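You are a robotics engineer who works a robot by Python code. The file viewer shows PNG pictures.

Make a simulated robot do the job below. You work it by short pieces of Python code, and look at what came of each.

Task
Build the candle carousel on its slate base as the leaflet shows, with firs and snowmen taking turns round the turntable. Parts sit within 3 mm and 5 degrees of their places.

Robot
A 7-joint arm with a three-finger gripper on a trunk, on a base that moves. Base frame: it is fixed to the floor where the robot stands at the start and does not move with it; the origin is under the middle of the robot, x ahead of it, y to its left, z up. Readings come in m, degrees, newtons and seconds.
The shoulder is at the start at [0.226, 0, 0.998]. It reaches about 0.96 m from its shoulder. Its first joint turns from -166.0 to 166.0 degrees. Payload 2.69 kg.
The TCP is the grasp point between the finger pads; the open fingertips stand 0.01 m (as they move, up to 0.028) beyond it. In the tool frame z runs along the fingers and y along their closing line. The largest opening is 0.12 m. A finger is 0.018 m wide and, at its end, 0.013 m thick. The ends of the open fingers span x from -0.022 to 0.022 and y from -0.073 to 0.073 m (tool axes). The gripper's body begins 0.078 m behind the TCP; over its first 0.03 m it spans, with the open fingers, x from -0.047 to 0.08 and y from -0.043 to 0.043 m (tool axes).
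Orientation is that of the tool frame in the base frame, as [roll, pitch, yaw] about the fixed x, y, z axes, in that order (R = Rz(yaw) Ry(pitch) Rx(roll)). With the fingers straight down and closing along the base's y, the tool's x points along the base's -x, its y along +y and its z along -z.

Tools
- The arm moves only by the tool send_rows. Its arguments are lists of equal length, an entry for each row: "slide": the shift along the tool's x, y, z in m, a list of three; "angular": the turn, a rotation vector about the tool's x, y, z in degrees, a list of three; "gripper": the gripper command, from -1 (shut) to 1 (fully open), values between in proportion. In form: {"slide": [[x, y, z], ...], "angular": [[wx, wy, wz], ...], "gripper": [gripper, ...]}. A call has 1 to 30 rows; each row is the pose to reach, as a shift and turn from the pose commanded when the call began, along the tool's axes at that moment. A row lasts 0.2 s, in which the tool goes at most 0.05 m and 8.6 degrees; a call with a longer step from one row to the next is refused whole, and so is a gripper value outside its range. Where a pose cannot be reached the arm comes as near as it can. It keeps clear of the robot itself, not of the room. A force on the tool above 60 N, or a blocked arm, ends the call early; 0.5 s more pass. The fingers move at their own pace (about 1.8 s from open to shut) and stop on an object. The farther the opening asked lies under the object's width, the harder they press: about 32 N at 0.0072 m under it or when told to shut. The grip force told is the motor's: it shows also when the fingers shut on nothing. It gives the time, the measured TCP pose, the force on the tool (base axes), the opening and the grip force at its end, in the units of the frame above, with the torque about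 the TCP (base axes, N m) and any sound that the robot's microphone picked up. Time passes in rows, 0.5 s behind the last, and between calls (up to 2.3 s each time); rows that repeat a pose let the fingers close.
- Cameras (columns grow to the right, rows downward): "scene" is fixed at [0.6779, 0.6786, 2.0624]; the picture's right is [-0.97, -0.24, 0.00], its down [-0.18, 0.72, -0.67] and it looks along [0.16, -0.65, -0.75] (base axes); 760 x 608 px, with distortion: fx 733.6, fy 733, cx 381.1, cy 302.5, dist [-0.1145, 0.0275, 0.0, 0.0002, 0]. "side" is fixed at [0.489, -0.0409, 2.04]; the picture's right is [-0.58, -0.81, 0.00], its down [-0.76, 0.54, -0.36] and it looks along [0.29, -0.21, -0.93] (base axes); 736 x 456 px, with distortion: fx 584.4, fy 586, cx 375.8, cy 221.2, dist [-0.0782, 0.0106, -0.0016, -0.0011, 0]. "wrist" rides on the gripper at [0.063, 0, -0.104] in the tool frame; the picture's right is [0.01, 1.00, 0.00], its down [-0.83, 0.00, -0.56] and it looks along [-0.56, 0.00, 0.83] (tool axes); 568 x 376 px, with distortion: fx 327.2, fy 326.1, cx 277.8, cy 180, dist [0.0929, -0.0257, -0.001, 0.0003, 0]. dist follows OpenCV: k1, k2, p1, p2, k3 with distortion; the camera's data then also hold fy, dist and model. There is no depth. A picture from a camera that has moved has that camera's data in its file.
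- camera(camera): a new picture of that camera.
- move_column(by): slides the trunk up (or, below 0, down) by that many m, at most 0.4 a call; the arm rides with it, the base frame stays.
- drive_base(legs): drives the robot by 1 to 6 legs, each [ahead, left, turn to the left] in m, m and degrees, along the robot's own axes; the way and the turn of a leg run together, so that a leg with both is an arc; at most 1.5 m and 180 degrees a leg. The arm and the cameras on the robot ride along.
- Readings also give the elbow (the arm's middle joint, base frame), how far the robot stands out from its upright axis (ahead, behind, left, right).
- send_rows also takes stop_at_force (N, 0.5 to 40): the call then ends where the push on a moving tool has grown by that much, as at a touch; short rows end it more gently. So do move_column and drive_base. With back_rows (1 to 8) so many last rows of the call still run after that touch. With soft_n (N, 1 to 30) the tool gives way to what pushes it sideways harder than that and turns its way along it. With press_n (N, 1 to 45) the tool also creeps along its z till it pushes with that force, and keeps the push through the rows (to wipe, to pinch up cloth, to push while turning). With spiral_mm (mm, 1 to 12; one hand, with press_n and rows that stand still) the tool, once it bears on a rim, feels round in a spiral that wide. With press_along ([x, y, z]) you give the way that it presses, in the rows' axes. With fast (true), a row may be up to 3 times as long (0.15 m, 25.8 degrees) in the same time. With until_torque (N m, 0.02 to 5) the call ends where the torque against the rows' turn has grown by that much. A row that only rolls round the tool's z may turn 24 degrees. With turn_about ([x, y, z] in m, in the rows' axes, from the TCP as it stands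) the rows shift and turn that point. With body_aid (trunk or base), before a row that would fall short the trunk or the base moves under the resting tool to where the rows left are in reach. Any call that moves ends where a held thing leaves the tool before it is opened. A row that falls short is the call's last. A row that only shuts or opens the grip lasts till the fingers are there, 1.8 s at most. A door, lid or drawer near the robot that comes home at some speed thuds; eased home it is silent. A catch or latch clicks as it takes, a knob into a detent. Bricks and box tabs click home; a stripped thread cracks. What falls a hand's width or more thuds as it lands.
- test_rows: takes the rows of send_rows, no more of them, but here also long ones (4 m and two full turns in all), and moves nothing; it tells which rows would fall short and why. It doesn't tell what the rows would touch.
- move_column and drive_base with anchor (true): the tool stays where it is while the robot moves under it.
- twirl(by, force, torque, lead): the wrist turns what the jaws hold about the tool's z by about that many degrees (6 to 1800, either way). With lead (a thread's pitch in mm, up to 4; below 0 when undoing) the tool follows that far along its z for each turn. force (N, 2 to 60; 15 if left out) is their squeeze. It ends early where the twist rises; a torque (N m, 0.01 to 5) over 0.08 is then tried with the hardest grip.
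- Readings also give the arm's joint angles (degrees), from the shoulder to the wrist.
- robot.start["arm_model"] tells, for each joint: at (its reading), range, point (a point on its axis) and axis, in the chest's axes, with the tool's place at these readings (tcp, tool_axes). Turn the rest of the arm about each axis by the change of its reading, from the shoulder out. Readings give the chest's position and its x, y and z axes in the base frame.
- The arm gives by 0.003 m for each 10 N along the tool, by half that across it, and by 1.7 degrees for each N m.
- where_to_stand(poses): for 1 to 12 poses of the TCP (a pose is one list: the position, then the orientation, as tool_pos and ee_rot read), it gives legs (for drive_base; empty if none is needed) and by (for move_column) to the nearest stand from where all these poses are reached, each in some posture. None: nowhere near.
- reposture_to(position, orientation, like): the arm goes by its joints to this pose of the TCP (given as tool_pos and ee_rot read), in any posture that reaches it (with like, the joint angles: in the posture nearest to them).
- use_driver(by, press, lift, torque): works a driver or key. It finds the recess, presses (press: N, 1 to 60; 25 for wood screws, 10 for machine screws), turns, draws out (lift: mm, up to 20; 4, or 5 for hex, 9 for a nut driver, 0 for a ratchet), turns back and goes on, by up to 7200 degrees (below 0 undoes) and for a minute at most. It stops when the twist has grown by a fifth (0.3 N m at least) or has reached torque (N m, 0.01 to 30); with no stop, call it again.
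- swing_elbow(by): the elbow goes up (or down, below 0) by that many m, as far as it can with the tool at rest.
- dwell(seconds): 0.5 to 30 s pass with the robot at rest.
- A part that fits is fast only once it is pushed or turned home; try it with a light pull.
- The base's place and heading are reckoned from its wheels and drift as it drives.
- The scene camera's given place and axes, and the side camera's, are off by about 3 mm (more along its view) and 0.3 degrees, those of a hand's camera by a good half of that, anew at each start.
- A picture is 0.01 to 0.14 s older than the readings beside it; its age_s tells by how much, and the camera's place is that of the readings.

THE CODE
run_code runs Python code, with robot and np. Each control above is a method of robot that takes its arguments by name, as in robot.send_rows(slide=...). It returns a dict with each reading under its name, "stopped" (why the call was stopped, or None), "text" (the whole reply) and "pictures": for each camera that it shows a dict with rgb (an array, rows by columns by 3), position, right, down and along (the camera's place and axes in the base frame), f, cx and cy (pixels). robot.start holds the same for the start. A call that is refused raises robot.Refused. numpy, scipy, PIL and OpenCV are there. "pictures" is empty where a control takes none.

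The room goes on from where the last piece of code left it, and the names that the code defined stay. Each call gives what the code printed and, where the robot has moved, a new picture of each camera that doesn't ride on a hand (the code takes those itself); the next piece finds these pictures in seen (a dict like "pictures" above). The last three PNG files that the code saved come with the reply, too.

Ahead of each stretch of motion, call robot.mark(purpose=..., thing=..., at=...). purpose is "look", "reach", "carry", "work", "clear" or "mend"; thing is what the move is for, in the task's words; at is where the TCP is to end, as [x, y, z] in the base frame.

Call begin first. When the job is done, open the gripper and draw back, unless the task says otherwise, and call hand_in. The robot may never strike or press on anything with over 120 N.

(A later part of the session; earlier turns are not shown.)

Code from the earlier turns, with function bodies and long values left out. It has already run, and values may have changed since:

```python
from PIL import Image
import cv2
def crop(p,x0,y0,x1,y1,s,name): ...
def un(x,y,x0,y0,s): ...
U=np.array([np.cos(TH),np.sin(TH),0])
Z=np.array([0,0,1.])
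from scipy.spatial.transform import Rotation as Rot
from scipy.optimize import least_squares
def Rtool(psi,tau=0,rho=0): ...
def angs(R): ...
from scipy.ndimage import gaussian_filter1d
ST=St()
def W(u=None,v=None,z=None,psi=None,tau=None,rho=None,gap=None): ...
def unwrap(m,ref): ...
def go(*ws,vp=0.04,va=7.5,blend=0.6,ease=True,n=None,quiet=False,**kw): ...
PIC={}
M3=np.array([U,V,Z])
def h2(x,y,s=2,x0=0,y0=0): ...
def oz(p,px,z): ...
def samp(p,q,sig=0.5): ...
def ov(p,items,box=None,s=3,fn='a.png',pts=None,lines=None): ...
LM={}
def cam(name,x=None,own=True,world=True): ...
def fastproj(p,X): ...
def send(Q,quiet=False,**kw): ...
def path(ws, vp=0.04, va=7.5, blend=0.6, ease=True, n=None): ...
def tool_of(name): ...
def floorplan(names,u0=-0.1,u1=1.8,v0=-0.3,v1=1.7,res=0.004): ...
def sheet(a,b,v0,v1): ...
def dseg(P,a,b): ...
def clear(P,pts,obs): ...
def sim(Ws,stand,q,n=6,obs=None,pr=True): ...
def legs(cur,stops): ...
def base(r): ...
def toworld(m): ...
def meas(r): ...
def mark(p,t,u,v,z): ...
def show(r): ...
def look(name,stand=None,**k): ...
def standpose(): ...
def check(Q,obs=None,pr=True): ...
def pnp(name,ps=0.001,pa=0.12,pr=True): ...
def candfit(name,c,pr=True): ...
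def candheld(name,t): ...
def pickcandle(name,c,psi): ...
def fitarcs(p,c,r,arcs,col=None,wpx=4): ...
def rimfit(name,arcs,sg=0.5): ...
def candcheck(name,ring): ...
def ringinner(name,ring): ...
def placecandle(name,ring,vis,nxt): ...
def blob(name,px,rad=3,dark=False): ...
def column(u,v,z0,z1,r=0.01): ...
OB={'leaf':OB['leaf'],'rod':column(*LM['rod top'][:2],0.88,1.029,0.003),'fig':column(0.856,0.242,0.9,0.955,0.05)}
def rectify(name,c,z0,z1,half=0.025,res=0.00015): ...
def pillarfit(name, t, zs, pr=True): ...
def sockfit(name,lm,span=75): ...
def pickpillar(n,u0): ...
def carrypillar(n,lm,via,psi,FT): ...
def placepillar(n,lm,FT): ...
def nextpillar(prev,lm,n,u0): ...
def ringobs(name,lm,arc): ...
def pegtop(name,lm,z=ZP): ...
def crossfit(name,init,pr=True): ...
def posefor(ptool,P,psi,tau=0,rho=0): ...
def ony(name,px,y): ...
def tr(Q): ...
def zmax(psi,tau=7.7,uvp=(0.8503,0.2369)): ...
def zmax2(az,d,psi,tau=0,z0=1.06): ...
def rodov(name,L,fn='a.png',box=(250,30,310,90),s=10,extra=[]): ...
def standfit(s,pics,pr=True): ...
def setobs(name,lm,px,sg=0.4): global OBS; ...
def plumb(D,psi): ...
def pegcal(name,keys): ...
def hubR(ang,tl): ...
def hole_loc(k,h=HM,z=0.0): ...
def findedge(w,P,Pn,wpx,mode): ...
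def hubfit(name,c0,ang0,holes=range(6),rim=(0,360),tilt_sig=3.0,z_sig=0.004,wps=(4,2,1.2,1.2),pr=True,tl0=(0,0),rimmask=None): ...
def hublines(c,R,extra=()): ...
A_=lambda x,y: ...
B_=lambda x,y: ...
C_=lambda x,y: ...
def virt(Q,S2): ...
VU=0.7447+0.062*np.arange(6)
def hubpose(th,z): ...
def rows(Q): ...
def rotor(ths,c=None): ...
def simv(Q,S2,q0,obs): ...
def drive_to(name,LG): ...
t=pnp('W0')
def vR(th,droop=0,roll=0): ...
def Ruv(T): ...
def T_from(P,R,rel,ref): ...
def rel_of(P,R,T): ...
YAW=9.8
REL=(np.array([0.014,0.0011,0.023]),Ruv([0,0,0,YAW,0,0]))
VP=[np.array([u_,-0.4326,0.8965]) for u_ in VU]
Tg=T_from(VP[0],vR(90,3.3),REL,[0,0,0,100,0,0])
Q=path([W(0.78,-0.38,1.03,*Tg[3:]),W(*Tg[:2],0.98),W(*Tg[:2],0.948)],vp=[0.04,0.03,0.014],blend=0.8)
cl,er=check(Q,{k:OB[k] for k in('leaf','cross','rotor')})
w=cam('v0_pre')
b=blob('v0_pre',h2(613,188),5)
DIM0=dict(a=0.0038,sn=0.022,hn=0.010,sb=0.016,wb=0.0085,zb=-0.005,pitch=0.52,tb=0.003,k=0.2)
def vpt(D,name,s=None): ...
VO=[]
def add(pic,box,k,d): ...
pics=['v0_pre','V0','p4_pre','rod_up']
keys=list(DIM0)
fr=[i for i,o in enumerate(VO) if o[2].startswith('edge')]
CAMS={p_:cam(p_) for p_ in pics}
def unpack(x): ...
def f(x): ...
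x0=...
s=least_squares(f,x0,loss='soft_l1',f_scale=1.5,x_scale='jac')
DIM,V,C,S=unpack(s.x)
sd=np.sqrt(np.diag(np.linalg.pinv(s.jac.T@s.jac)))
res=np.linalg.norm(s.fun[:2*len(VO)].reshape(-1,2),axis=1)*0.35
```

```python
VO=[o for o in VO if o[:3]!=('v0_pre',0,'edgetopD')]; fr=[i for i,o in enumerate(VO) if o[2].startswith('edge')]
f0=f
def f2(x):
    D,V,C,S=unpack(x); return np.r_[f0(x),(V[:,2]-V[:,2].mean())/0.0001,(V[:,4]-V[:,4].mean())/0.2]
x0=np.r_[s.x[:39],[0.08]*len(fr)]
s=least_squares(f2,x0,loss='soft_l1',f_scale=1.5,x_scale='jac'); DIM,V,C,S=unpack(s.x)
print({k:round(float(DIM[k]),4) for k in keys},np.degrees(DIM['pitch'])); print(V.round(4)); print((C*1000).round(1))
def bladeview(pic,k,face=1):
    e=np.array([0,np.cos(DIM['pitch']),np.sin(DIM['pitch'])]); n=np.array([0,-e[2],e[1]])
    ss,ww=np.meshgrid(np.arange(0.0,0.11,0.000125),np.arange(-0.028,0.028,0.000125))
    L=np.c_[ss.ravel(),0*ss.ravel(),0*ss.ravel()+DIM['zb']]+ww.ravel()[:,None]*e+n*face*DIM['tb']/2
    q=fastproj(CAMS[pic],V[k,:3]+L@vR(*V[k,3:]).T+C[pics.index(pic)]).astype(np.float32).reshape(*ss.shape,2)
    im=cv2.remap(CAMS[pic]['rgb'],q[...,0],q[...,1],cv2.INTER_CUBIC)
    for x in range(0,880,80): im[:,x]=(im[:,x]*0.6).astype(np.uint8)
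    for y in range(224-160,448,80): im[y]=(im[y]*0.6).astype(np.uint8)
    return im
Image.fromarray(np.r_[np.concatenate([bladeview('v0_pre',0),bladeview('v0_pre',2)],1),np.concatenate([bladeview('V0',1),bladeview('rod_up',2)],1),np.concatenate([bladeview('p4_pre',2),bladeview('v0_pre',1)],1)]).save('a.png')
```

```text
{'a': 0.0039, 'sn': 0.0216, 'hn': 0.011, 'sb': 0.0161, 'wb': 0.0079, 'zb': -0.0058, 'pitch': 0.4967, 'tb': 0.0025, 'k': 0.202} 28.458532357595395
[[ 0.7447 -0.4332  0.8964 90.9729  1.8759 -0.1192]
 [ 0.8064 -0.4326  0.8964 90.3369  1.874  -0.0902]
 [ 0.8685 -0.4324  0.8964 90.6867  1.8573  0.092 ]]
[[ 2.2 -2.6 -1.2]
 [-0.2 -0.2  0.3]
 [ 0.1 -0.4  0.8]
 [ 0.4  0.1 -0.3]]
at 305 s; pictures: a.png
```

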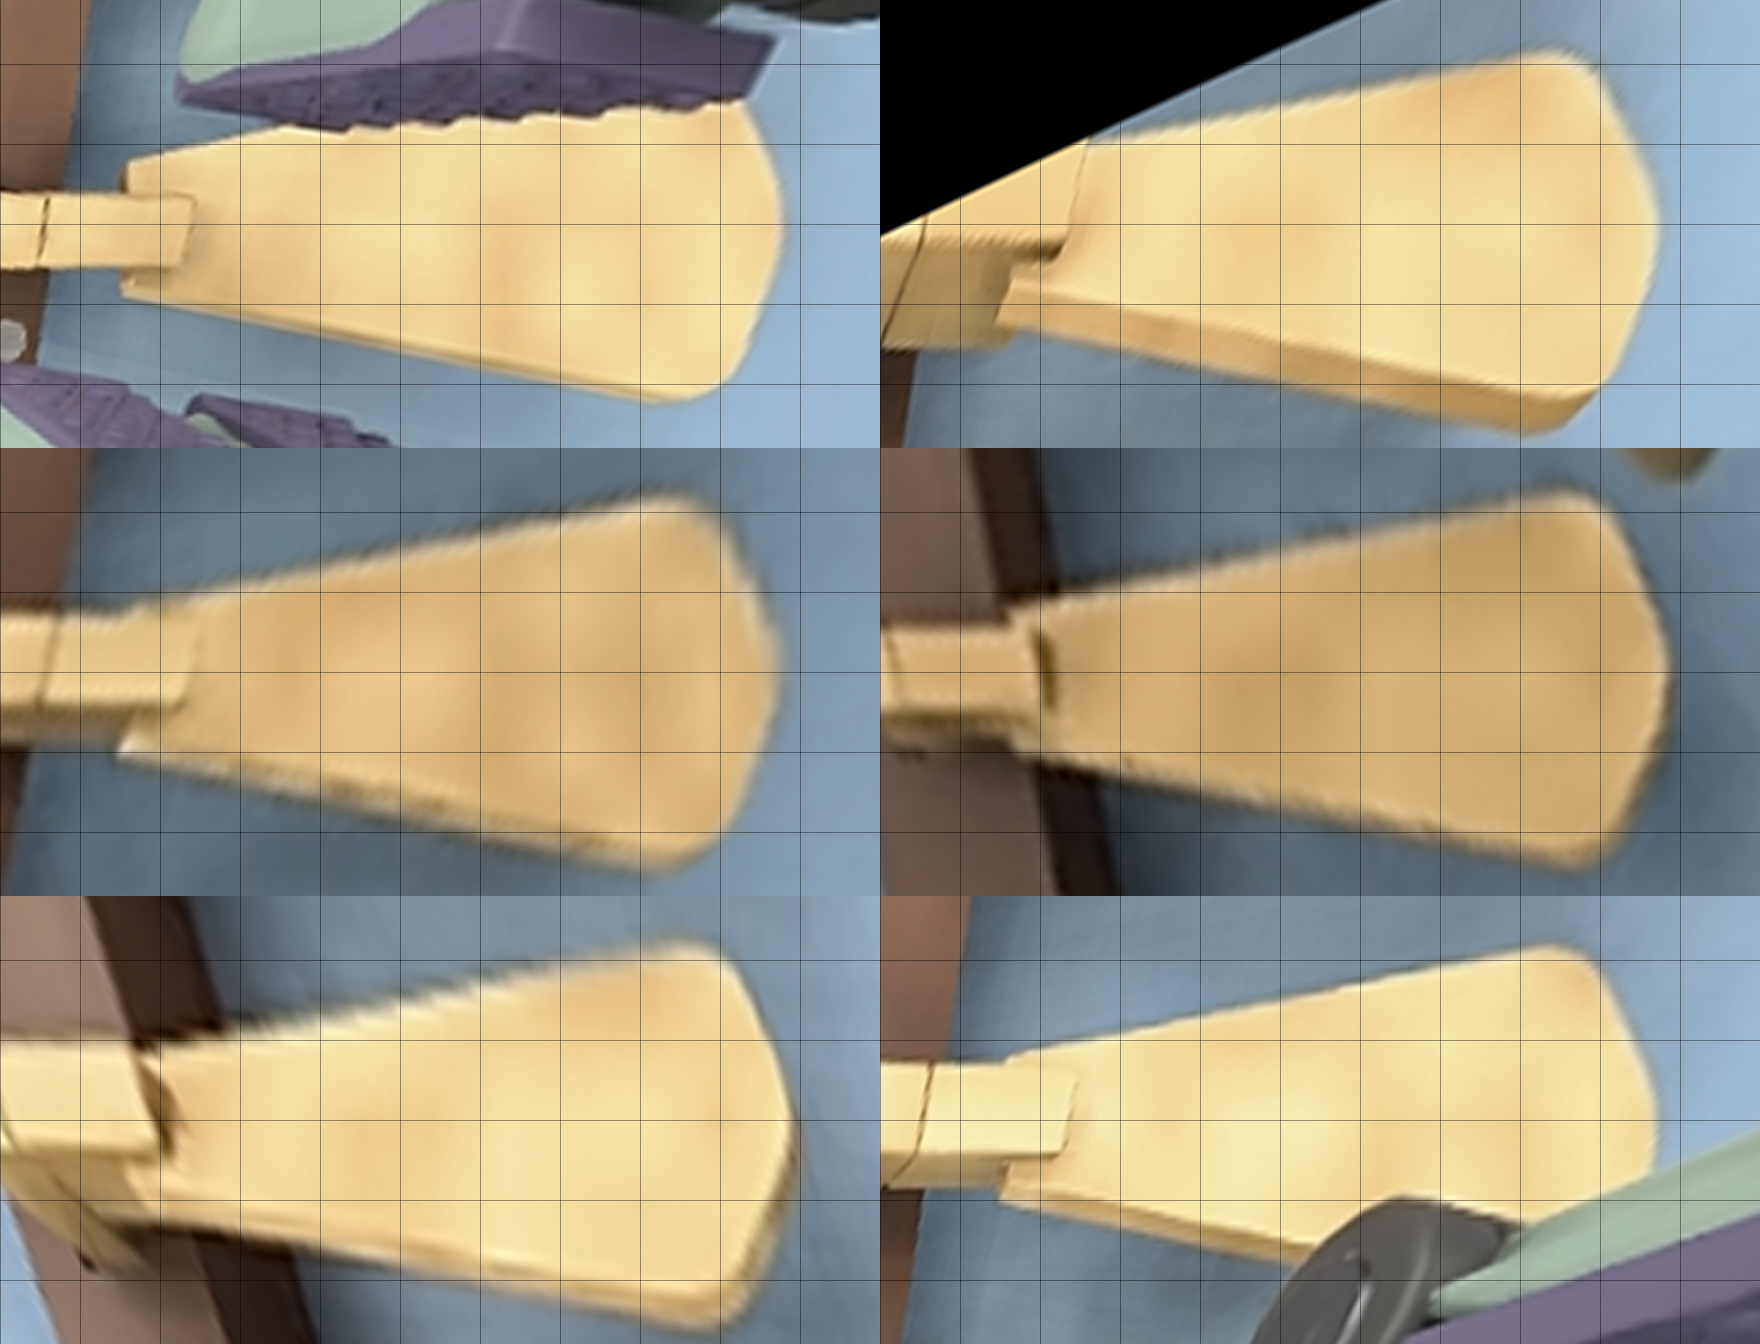

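```python
DIM.update(w1=0.0216,s2=0.0895,s3=0.0925,s4=0.0962,s5=0.0983,Lp=0.032)
def vparts(D,zlow):
    a=D['a']; e=np.array([0,np.cos(D['pitch']),np.sin(D['pitch'])]); n=np.array([0,-e[2],e[1]])
    half=[(D['sb'],D['wb']),(0.081,D['wb']+D['k']*(0.081-D['sb'])),(0.0855,D['w1']),(D['s2'],0.0195),(D['s3'],0.015),(D['s4'],0.007)]
    ol=half+[(D['s5'],0)]+[(s_,-w_) for s_,w_ in half[::-1]]
    mid=np.array([[s_,0,D['zb']]+e*w_ for s_,w_ in ol]); sq=lambda s0,s1,z:np.array([[s0,a,z],[s1,a,z],[s1,-a,z],[s0,-a,z]])
    return [(sq(-a,a,0),sq(-a,a,zlow)),(sq(a,D['sn'],0),sq(a,D['sn'],-D['hn'])),(mid+n*D['tb']/2,mid-n*D['tb']/2)]
def vedges(D,zlow):
    E=[]
    for pi,(A,B) in enumerate(vparts(D,zlow)):
        m=len(A)
        for i in range(m):
            E.append((A[i],A[(i+1)%m],pi,0)); E.append((B[i],B[(i+1)%m],pi,1))
            if pi<2: E.append((A[i],B[i],pi,2))
    return E
def vsamples(D,zlow,idx=None):
    E=vedges(D,zlow)
    if idx is None:
        idx=[(j,(i+.5)/n) for j,(a,b,pi,kd) in enumerate(E) for n in [max(1,int(round(np.linalg.norm(b-a)/(0.0015 if pi<2 else 0.002))))] for i in range(n)]
    P=np.array([E[j][0]+(E[j][1]-E[j][0])*f for j,f in idx]); T=np.array([E[j][1]-E[j][0] for j,f in idx])
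    return P,T/np.linalg.norm(T,axis=1)[:,None],idx,E
wood=lambda c:(c[...,0]+c[...,1])/2-0.5*c[...,2]
def vmatch(w,P0,R,D,zlow,wp,skiplow=True):
    L,T,idx,E=vsamples(D,zlow); H,Wd=w['rgb'].shape[:2]; SS=4; mask=np.zeros((H*SS,Wd*SS),np.uint8)
    for A,B in vparts(D,zlow):
        q=fastproj(w,P0+np.r_[A,B]@R.T); cv2.fillConvexPoly(mask,cv2.convexHull((((q+.5)*SS-.5)*16).round().astype(np.int32)),255,cv2.LINE_8,4)
    X=P0+L@R.T; q0=fastproj(w,X); tt=fastproj(w,X+T@R.T*1e-4)-q0; n=np.c_[tt[:,1],-tt[:,0]]; n/=np.linalg.norm(n,axis=1)[:,None]+1e-12
    def ins(q):
        i=((q+.5)*SS-.5).round().astype(int); return mask[np.clip(i[:,1],0,H*SS-1),np.clip(i[:,0],0,Wd*SS-1)]>0
    a,b=ins(q0+n*0.6),ins(q0-n*0.6); n[b]*=-1     # n points inward
    ok=(a!=b)&ins(q0+n*2)&~ins(q0-n*2)&(q0>3).all(1)&(q0<[Wd-4,H-4]).all(1)
    if skiplow: ok&=L[:,2]>zlow+0.002 if zlow>-0.02 else ok
    if skiplow: ok|=False
    s=np.arange(-wp,wp+.01,0.125); q=q0[:,None]+n[:,None]*s[None,:,None]
    g=gaussian_filter1d(wood(samp(w,q+n[:,None]*0.5))-wood(samp(w,q-n[:,None]*0.5)),2,axis=1); i=g.argmax(1); e=q[np.arange(len(L)),i]
    ok&=(i>0)&(i<len(s)-1)&(g.max(1)>12); ci=samp(w,e+n*1.5); ok&=(ci[:,0]>ci[:,2]*1.2)&(ci[:,1]>0.68*ci[:,0])&(ci[:,0]>110)
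    M=[(idx[j],e[j],n[j]) for j in np.where(ok)[0]]
    # the seam: a dark line across the top
    js=[j for j,x in enumerate(E) if x[2]==0 and x[3]==0 and x[0][0]>0 and x[1][0]>0][0]
    for f in (0.2,0.35,0.5,0.65,0.8):
        X=P0+R@(E[js][0]+(E[js][1]-E[js][0])*f); q0=fastproj(w,X[None])[0]; d=fastproj(w,(X+R[:,1]*1e-4)[None])[0]-q0; n_=np.array([d[1],-d[0]])/np.linalg.norm(d)
        if not((q0>4).all() and (q0<[Wd-5,H-5]).all()): continue
        q=q0+n_*s[:,None]; v=lambda q:samp(w,q).sum(-1); g=(v(q+n_*1.5)+v(q-n_*1.5))/2-v(q); i=g.argmax()
        if 0<i<len(s)-1 and g[i]>25: M.append(((js,f),q[i],n_))
    return M
def vres(w,P0,R,D,zlow,M):
    L=vsamples(D,zlow,[m[0] for m in M])[0]; return ((fastproj(w,P0+L@R.T)-np.array([m[1] for m in M]))*np.array([m[2] for m in M])).sum(1)
def vlines(P0,R,zlow=-0.017,D=None): return [P0+np.array([a,b])@R.T for a,b,_,_ in vedges(D or DIM,zlow)]
views=[('v0_pre',0),('v0_pre',1),('v0_pre',2),('V0',0),('V0',1),('V0',2),('p4_pre',2),('rod_up',1),('rod_up',2)]
keys2=keys+['w1','s2','s3','s4','s5']; nk=len(keys2)
def unp(x):
    D=dict(DIM); D.update({k:x[i] for i,k in enumerate(keys2)}); return D,x[nk:nk+18].reshape(3,6),x[nk+18:nk+30].reshape(4,3),x[nk+30:nk+34],dict(zip(fr,x[nk+34:]))
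x=np.r_[[DIM[k] for k in keys2],V.ravel(),C.ravel(),np.zeros(4),[S[i] for i in fr]]
for wp in (2.5,1.5):
    D,V_,C_,bias,S_=unp(x); MM=[vmatch(CAMS[p_],V_[k,:3]+C_[pics.index(p_)],vR(*V_[k,3:]),D,-0.017,wp) for p_,k in views]
    def f3(x):
        D,V_,C_,bias,S_=unp(x); out=[(vres(CAMS[p_],V_[k,:3]+C_[pics.index(p_)],vR(*V_[k,3:]),D,-0.017,M)-bias[0])/0.3 for (p_,k),M in zip(views,MM)]
        for i,(pic,k,nm,px) in enumerate(VO): out.append((fastproj(CAMS[pic],(V_[k,:3]+vR(*V_[k,3:])@vpt(D,nm,S_.get(i))+C_[pics.index(pic)])[None])[0]-px)/0.4)
        out+=[(C_[0]-[0.0025,-0.0031,0])/0.001,C_[1:].ravel()/0.001,V_[:,5]/0.5,(V_[:,2]-V_[:,2].mean())/0.0001,(V_[:,4]-V_[:,4].mean())/0.2,bias/0.3]
        return np.concatenate(out)
    s3=least_squares(f3,x,loss='cauchy',f_scale=1.5,x_scale='jac',max_nfev=15); x=s3.x
DIM,V,C,bias,S=unp(x); print({k:round(float(DIM[k]),4) for k in DIM},np.degrees(DIM['pitch']),bias[0],[len(M) for M in MM]); print(V.round(4)); print((C*1000).round(1))
ov(CAMS['v0_pre'],[],box=(0,5,320,250),s=4,fn='a.png',lines=sum([vlines(V[k,:3]+C[0],vR(*V[k,3:])) for k in range(3)],[]))
for nm in('rootlowU','roottopU','meetrootD','roottopD'): print(nm,(vpt(DIM,nm)*1000).round(1))
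print('edge low U at 36',(vpt(DIM,'edgelowU',0.036)*1000).round(1),'yaw',np.degrees(np.arctan(DIM['k']*np.cos(DIM['pitch']))))
```

```text
{'a': 0.0038, 'sn': 0.0216, 'hn': 0.0115, 'sb': 0.0161, 'wb': 0.008, 'zb': -0.0058, 'pitch': 0.5256, 'tb': 0.0026, 'k': 0.213, 'w1': 0.0223, 's2': 0.091, 's3': 0.0933, 's4': 0.0965, 's5': 0.098, 'Lp': 0.032} 30.11450563666298 0.016023303487697486 [126, 106, 94, 113, 134, 139, 122, 133, 139]
[[ 0.7445 -0.4329  0.8968 90.5523  2.3269 -0.3588]
 [ 0.8062 -0.4324  0.8968 90.342   2.5019 -0.536 ]
 [ 0.8681 -0.432   0.8968 90.3758  2.4869 -0.3981]]
[[ 2.4 -3.  -1.1]
 [ 0.1 -0.4  0.2]
 [-0.5  0.3  1.9]
 [ 0.5  0.  -0.2]]
rootlowU [16.1  7.6 -2.9]
roottopU [16.1  6.3 -0.7]
meetrootD [16.1 -3.8 -6.5]
roottopD [16.1 -7.6 -8.7]
edge low U at 36 [36.  11.2 -0.8] yaw 10.438295103357762
at 305 s; pictures: a.png
```

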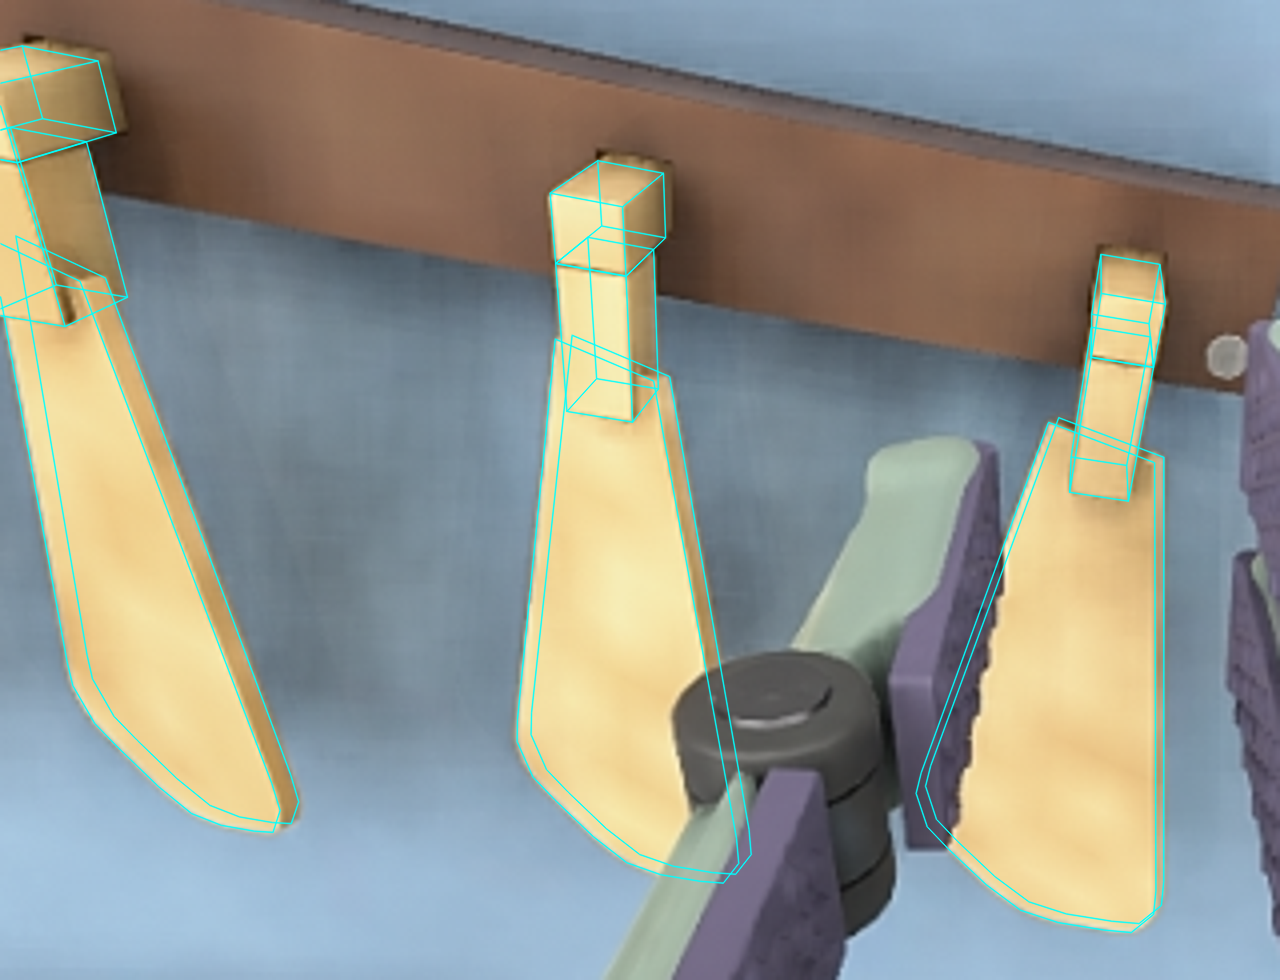

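```python
YAW=10.4
REL=(np.array([0.014,0.0010,0.0230]),Ruv([0,0,0,YAW,0,0]))
VP=[np.array([0.7445+0.0618*k,-0.4324,0.8968]) for k in range(6)]
def rackfit(name,k,sh0=(0,0,0),pr=True,fn=None,box=(130,30,400,270),solo=False):
    """pose of vane k in this picture's frame; the next two vanes help with the depth"""
    w=cam(name); ks=[k] if solo else [j for j in (k,k+1,k+2) if j<6]; n=len(ks)
    x=np.r_[sh0,np.zeros(5*n)]
    def poses(x): return [(VP[j]+x[:3]+[x[3+5*i],x[4+5*i],0],vR(90.4+x[5+5*i],2.4+x[6+5*i],-0.3+x[7+5*i])) for i,j in enumerate(ks)]
    for wp in (7,3,1.5,1.2):
        MM=[vmatch(w,P,R,DIM,-0.017,wp) for P,R in poses(x)]
        def f(x):
            out=[vres(w,P,R,DIM,-0.017,M)/0.3 for (P,R),M in zip(poses(x),MM) if len(M)]
            return np.concatenate(out+[x[:3]/[0.005,0.005,0.002],x[3:]/np.tile([0.0004,0.0004,1.0,0.3,0.5],n)])
        s=least_squares(f,x,loss='cauchy',f_scale=1.5 if wp<5 else 4,x_scale='jac',max_nfev=15); x=s.x
    P,R=poses(x)[0]; sd=np.sqrt(np.diag(np.linalg.pinv(s.jac.T@s.jac))); t=tool_of(name); rel=rel_of(P,R,t)
    if pr: print('vane',k,P.round(4),'th,droop,roll',(x[5:8]+[90.4,2.4,-0.3]).round(2),'shift',(x[:3]*1000).round(1),'sd z %.2f'%(sd[2]*1000),'n',[len(M) for M in MM],'med %.2f'%(np.median(np.abs(s.fun[:-3-5*n]))*0.3),'| tool in vane',(rel[0]*1000).round(1),np.round(angs(M3.T@rel[1]),2))
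    if fn: ov(w,[],box=box,s=4,fn=fn,lines=sum([vlines(P_,R_) for P_,R_ in poses(x)],[]))
    return P,R,x[:3]
P,R,sh=rackfit('v0_pre',0,(0.0024,-0.003,0))
t=tool_of('v0_pre'); Tg=T_from(P,R,REL,t); print(t.round(4),Tg.round(4))
ST.cmd=t.copy()
mark('reach','vane',*Tg[:3])
go(W(*Tg[:2],Tg[2]+0.012,*Tg[3:],0.023),W(*Tg[:2],Tg[2]+0.0005),vp=[0.010,0.006])
p=look('v0_at',fn='b.png'); P,R,sh=rackfit('v0_at',0,sh,fn='a.png')
```

```text
Traceback (most recent call last):
  File "code133", line 6, in rackfit
    w=cam(name); ks=[k] if solo else [j for j in (k,k+1,k+2) if j<6]; n=len(ks)
  File "code12", line 36, in cam
    if p['stand']!='A' and world: q=se2(q,x.get('s'+p['stand'],np.zeros(4)),STANDS[p['stand']])
                                    ~~~^^^^^^^^^^^^^^^^^^^^^^^^^^^^^^^^^^^^^^^^^^^^^^^^^^^^^^^^
  File "code12", line 28, in se2
    q=dict(p); Rz=Rot.from_euler('z',s[2]).as_matrix(); c=xyz(c[0],c[1],0)
                                                          ~~~^^^^^^^^^^^^^
  File "code5", line 4, in xyz
    def xyz(u,v,z): return u*U+v*V+z*Z
                           ~~~^~~~
ValueError: operands could not be broadcast together with shapes (3,) (3,6)
at 305 s; pictures: none, as the robot has not moved
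```

```python
VFIT=V.copy(); V=np.array([-U[1],U[0],0.0]); print(U,V,Z,M3)
import types,dis
names=set()
def gl(co):
    for i in dis.get_instructions(co):
        if i.opname=='LOAD_GLOBAL': yield i.argval
    for c_ in co.co_consts:
        if isinstance(c_,types.CodeType): yield from gl(c_)
seen_=set(); todo=['W','path','send','go','check','release','chain','mark','look','cam','tool_of','pnp','addobs','oz','fitc','ov','crop','intool','fromtool','blob','pegcal','hubfit','rackfit','T_from','tr','standfit','posefor','hublines','rotor','wpic','rel_of']
while todo:
    n_=todo.pop()
    if n_ in seen_ or n_ not in globals(): continue
    seen_.add(n_); g_=globals()[n_]
    if isinstance(g_,types.FunctionType) and g_.__code__.co_filename.startswith('code'): todo+=list(gl(g_.__code__))
    else: names.add((n_,type(g_).__name__,getattr(g_,'shape',None)))
print(sorted(names,key=str)); print(sorted(n_ for n_ in seen_ if isinstance(globals()[n_],types.FunctionType)))
print(tool_of('v0_pre').round(4))
```

```text
[ 0.9291 -0.3697  0.    ] [0.3697 0.9291 0.    ] [0. 0. 1.] [[ 0.9291 -0.3697  0.    ]
 [ 0.3697  0.9291  0.    ]
 [ 0.      0.      1.    ]]
[('AM', 'dict', None), ('BA', 'dict', None), ('DIM', 'dict', None), ('DR', 'float', None), ('HM', 'float', None), ('HR', 'float', None), ('HUBC', 'ndarray', (3,)), ('Image', 'module', None), ('LM', 'dict', None), ('M3', 'ndarray', (3, 3)), ('MP', 'ndarray', (3,)), ('MR', 'ndarray', (3, 3)), ('OB', 'dict', None), ('OBS', 'list', None), ('PIC', 'dict', None), ('QR', 'ndarray', (7, 2)), ('R0', 'ndarray', (3, 3)), ('Rot', 'type', None), ('ST', 'St', None), ('STANDS', 'dict', None), ('TH', 'float64', ()), ('U', 'ndarray', (3,)), ('V', 'ndarray', (3,)), ('VP', 'list', None), ('Z', 'ndarray', (3,)), ('_Rt', 'ndarray', (3, 3)), ('_a', 'ndarray',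 (7, 3)), ('_p', 'ndarray', (7, 3)), ('_q0', 'ndarray', (7,)), ('cv2', 'module', None), ('gaussian_filter', 'function', None), ('gaussian_filter1d', 'function', None), ('least_squares', 'function', None), ('map_coordinates', 'function', None), ('np', 'module', <function shape at 0x7f6fd11a5130>), ('robot', 'Robot', <function Robot.__getattr__.<locals>.call at 0x7f6fbb68e840>)]
['K', 'Rc', 'Rtool', 'Ruv', 'T_from', 'W', 'addobs', 'angs', 'avg', 'backz', 'base', 'blob', 'cam', 'camtool', 'chain', 'check', 'circ', 'clear', 'corr', 'crop', 'dseg', 'edges', 'fastproj', 'fitc', 'fk', 'fktool', 'fromtool', 'gaussian_filter', 'gaussian_filter1d', 'go', 'hole_loc', 'hubR', 'hubfit', 'hublines', 'ik', 'intool', 'least_squares', 'look', 'map_coordinates', 'mark', 'meas', 'onz', 'ov', 'oz', 'path', 'pegcal', 'pj', 'pnp', 'posefor', 'proj', 'rackfit', 'ray', 'rel_of', 'release', 'rotor', 'rows', 'samp', 'se2', 'send', 'show', 'standfit', 'standpose', 'tool_of', 'toworld', 'tr', 'unwrap', 'uv', 'vR', 'vedges', 'vlines', 'vmatch', 'vparts', 'vres', 'vsamples', 'wood', 'wpic', 'xyz']
[ 0.7458 -0.4193  0.9461 99.867  -2.9411  0.5037]
at 305 s; pictures: none, as the robot has not moved
```

```python
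P,R,sh=rackfit('v0_pre',0,(0.0024,-0.003,0))
t=tool_of('v0_pre'); Tg=T_from(P,R,REL,t); print(t.round(4),Tg.round(4))
assert np.abs(Tg-t)[:2].max()<0.006 and 0.02<t[2]-Tg[2]<0.035
ST.cmd=t.copy()
mark('reach','vane',*Tg[:3])
go(W(*Tg[:2],Tg[2]+0.012,*Tg[3:],0.023),W(*Tg[:2],Tg[2]+0.0005),vp=[0.010,0.006])
p=look('v0_at',fn='b.png'); P,R,sh=rackfit('v0_at',0,sh,fn='a.png')
```

```text
vane 0 [ 0.7469 -0.4359  0.896 ] th,droop,roll [90.56  2.45 -0.37] shift [ 2.2 -3.  -0.8] sd z 0.25 n [123, 106, 94] med 0.09 | tool in vane [14.4  0.5 50.7] [ 9.3  -0.46  0.47]
[ 0.7458 -0.4193  0.9461 99.867  -2.9411  0.5037] [  0.7456  -0.4209   0.9184 100.9681  -2.4806   0.0837]
t 305.9 | uvz [ 0.7435 -0.4198  0.9196] ang [100.8  -2.7   0. ] F [-0.  -1.   0.6] M [ 0.02 -0.03 -0.03] gap 0.0226 gf 0.2
   q [9.1, 107.6, 75.8, 132.0, 69.0, 86.0, -31.6] elbow [ 0.836 -0.063  1.153]
   meas-cmd mm [-2.   1.1  0.7] [-0.16 -0.22 -0.08] rows 5
  cam-cmd [-1.   0.4  0.3] [-0.14 -0.35 -0.03]  fk-cmd [-3.   0.2  1. ]
vane 0 [ 0.746  -0.4354  0.8967] th,droop,roll [90.47  2.64 -0.41] shift [ 1.2 -2.7 -0.1] sd z 0.29 n [92, 111, 41] med 0.10 | tool in vane [13.9  1.2 23.2] [10.34 -0.16 -0.02]
at 306 s; pictures: scene, side, b.png, a.png
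```

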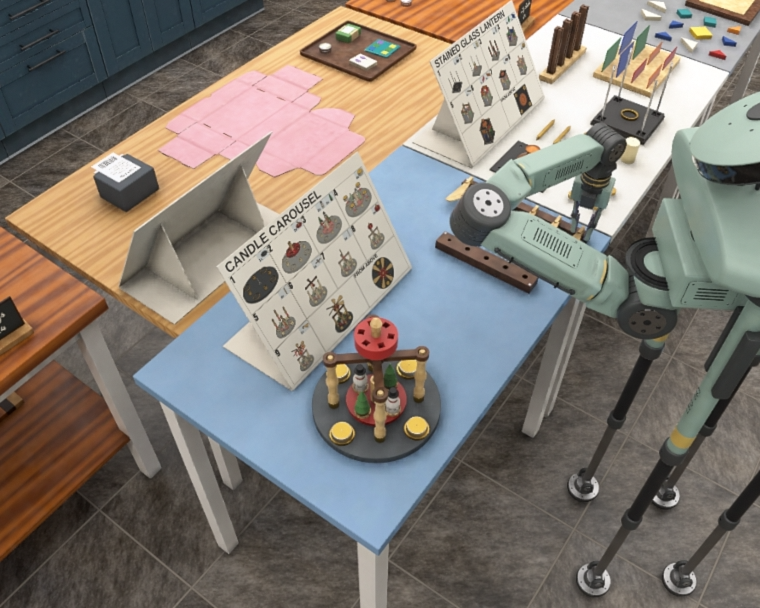

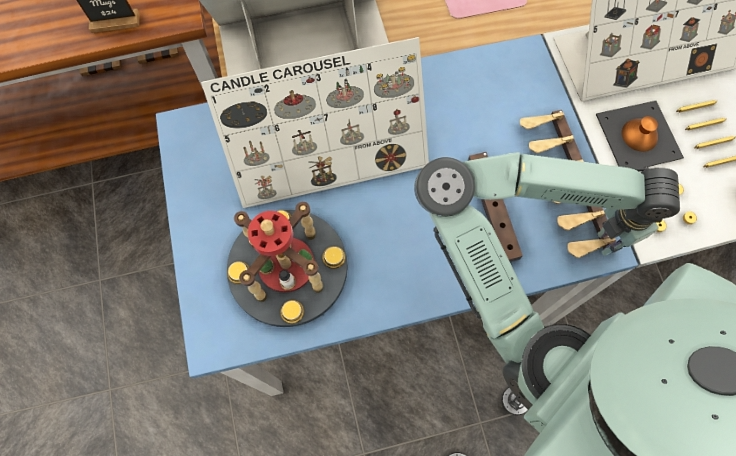

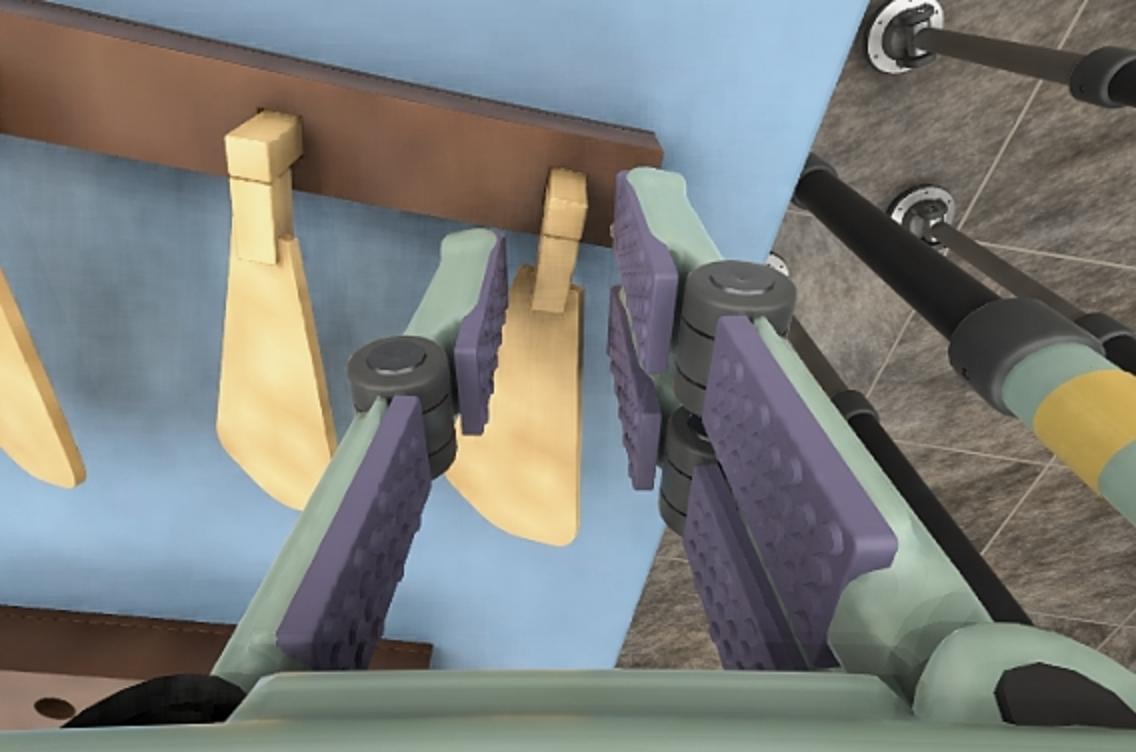

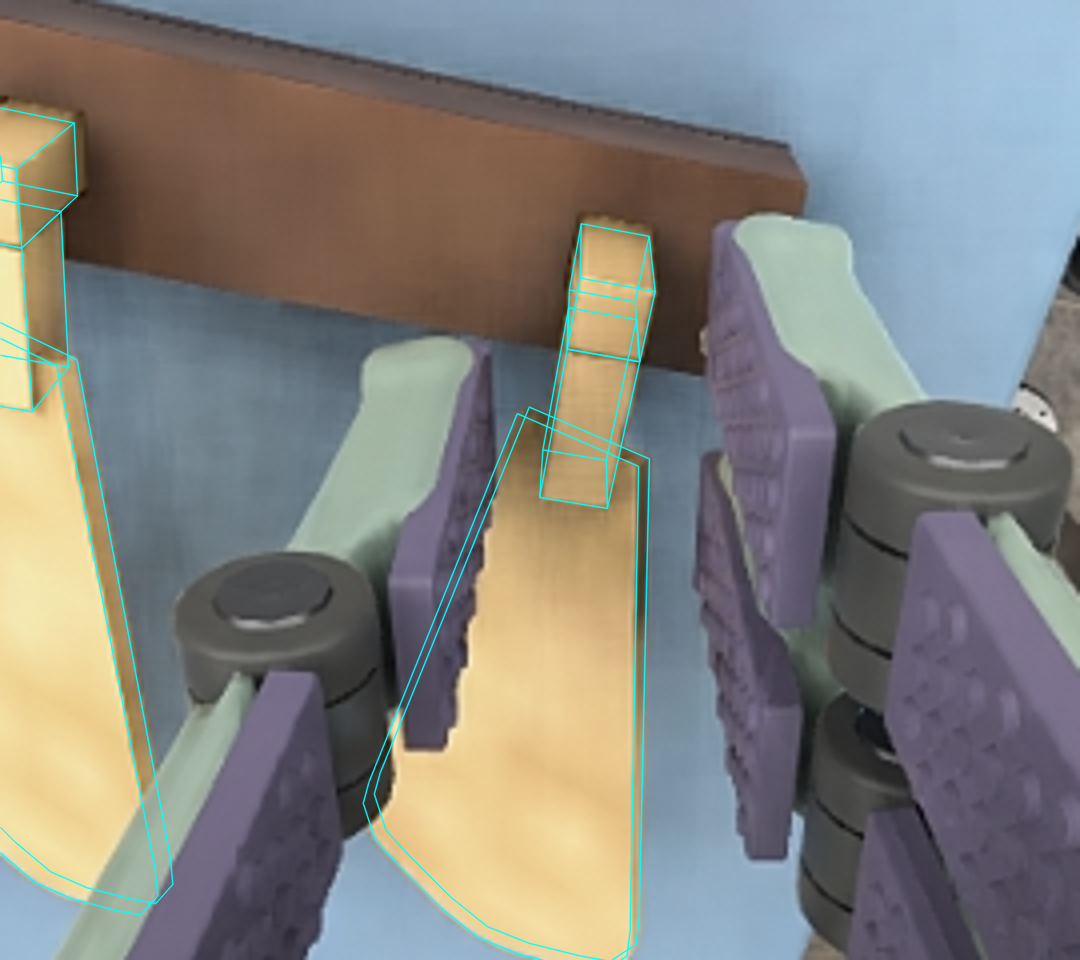

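```python
t=tool_of('v0_at'); ST.cmd=t.copy()
go(W(gap=0.007),n=1)
p=look('v0_grip',fn='b.png'); P,R,sh=rackfit('v0_grip',0,sh,fn='a.png',box=(200,60,370,290))
```

```text
t 307.0 | uvz [ 0.7435 -0.4198  0.9195] ang [100.8  -2.8   0. ] F [0.4 0.6 0.2] M [ 0.01 -0.02  0.  ] gap 0.0129 gf 19.1
   q [9.1, 107.6, 75.8, 132.0, 69.0, 86.0, -31.6] elbow [ 0.835 -0.061  1.152]
   >> mean force: [-0.21, -0.02, -0.1]
   meas-cmd mm [-1.   0.6  0.3] [-0.02  0.03 -0.05] rows 1
  cam-cmd [-0.  -0.  -0.1] [-0.01 -0.01  0.01]  fk-cmd [-2.  -0.2  0.7]
vane 0 [ 0.7459 -0.4356  0.8966] th,droop,roll [91.    2.12 -0.37] shift [ 1.2 -2.6 -0.2] sd z 0.28 n [92, 123, 40] med 0.18 | tool in vane [14.3  0.9 23.1] [ 9.82 -0.69  0.06]
at 307 s; pictures: scene, side, b.png, a.png
```

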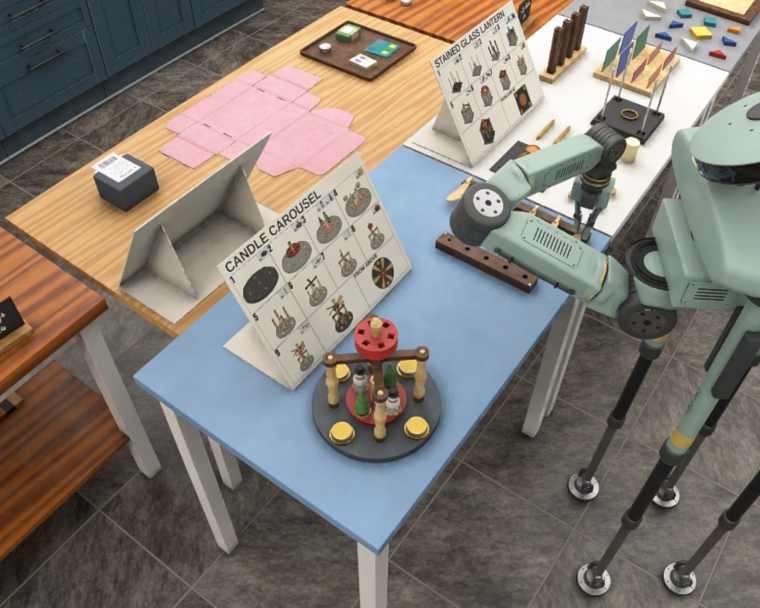

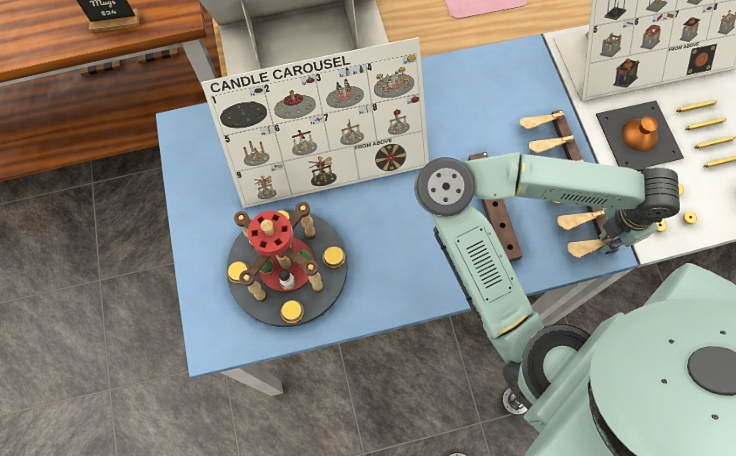

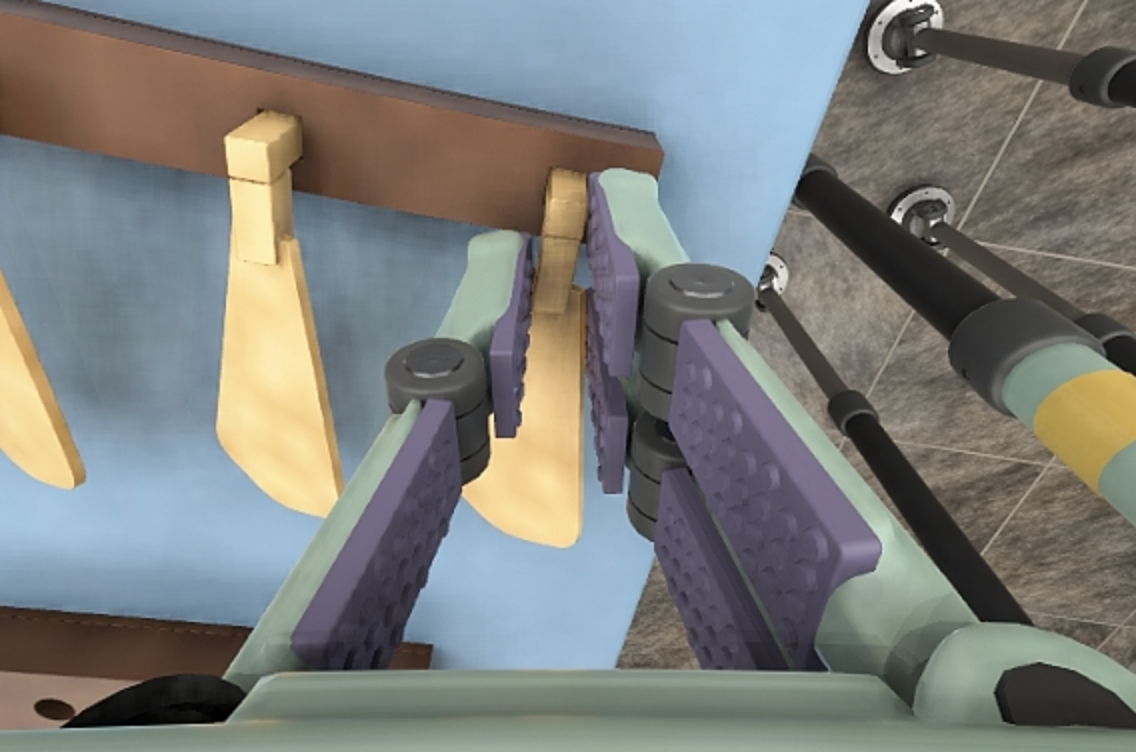

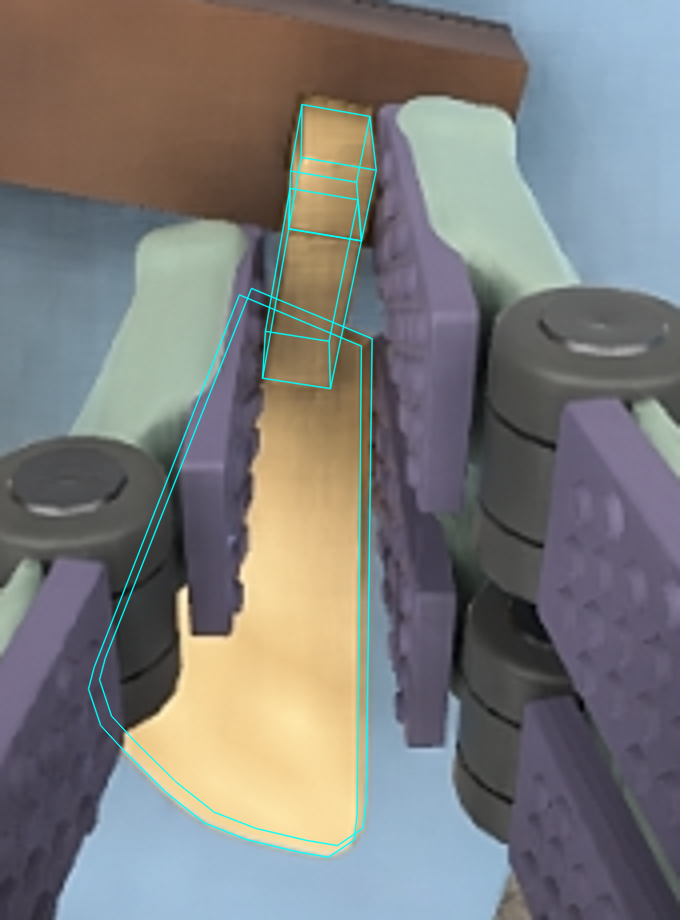

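```python
RELg=rel_of(P,R,tool_of('v0_grip'))
mark('carry','vane',0.859,0.283,1.123)
up=ST.cmd[:3]+R[:,2]*0.03
go(W(*up),vp=0.009)
p=look('v0_up',fn='b.png'); t=tool_of('v0_up')
def vane_at(T,rel):
    Rv=Ruv(T)@rel[1].T; return np.array(T[:3])-Rv@rel[0],Rv
P1,R1=vane_at(t,RELg)
ov(cam('v0_up'),[],box=(220,50,340,290),s=4.5,fn='a.png',lines=vlines(P1,R1,-0.032)); crop(PIC['v0_up'],255,60,315,135,14,'c.png')
```

```text
t 308.5 | uvz [ 0.7438 -0.4207  0.9499] ang [100.8  -2.7   0. ] F [ 0.  -0.3  0.5] M [ 0.01  0.   -0.01] gap 0.0129 gf 19.7
   q [8.5, 109.4, 71.6, 129.9, 64.9, 88.5, -30.4] elbow [ 0.832 -0.059  1.163]
   meas-cmd mm [-0.5 -1.3  0.7] [-0.02  0.13 -0.05] rows 5
  cam-cmd [ 1.  -0.8  1.8] [-0.06  0.09 -0.  ]  fk-cmd [-0.8 -0.3  1.8]
at 308 s; pictures: scene, side, b.png, a.png, c.png
```

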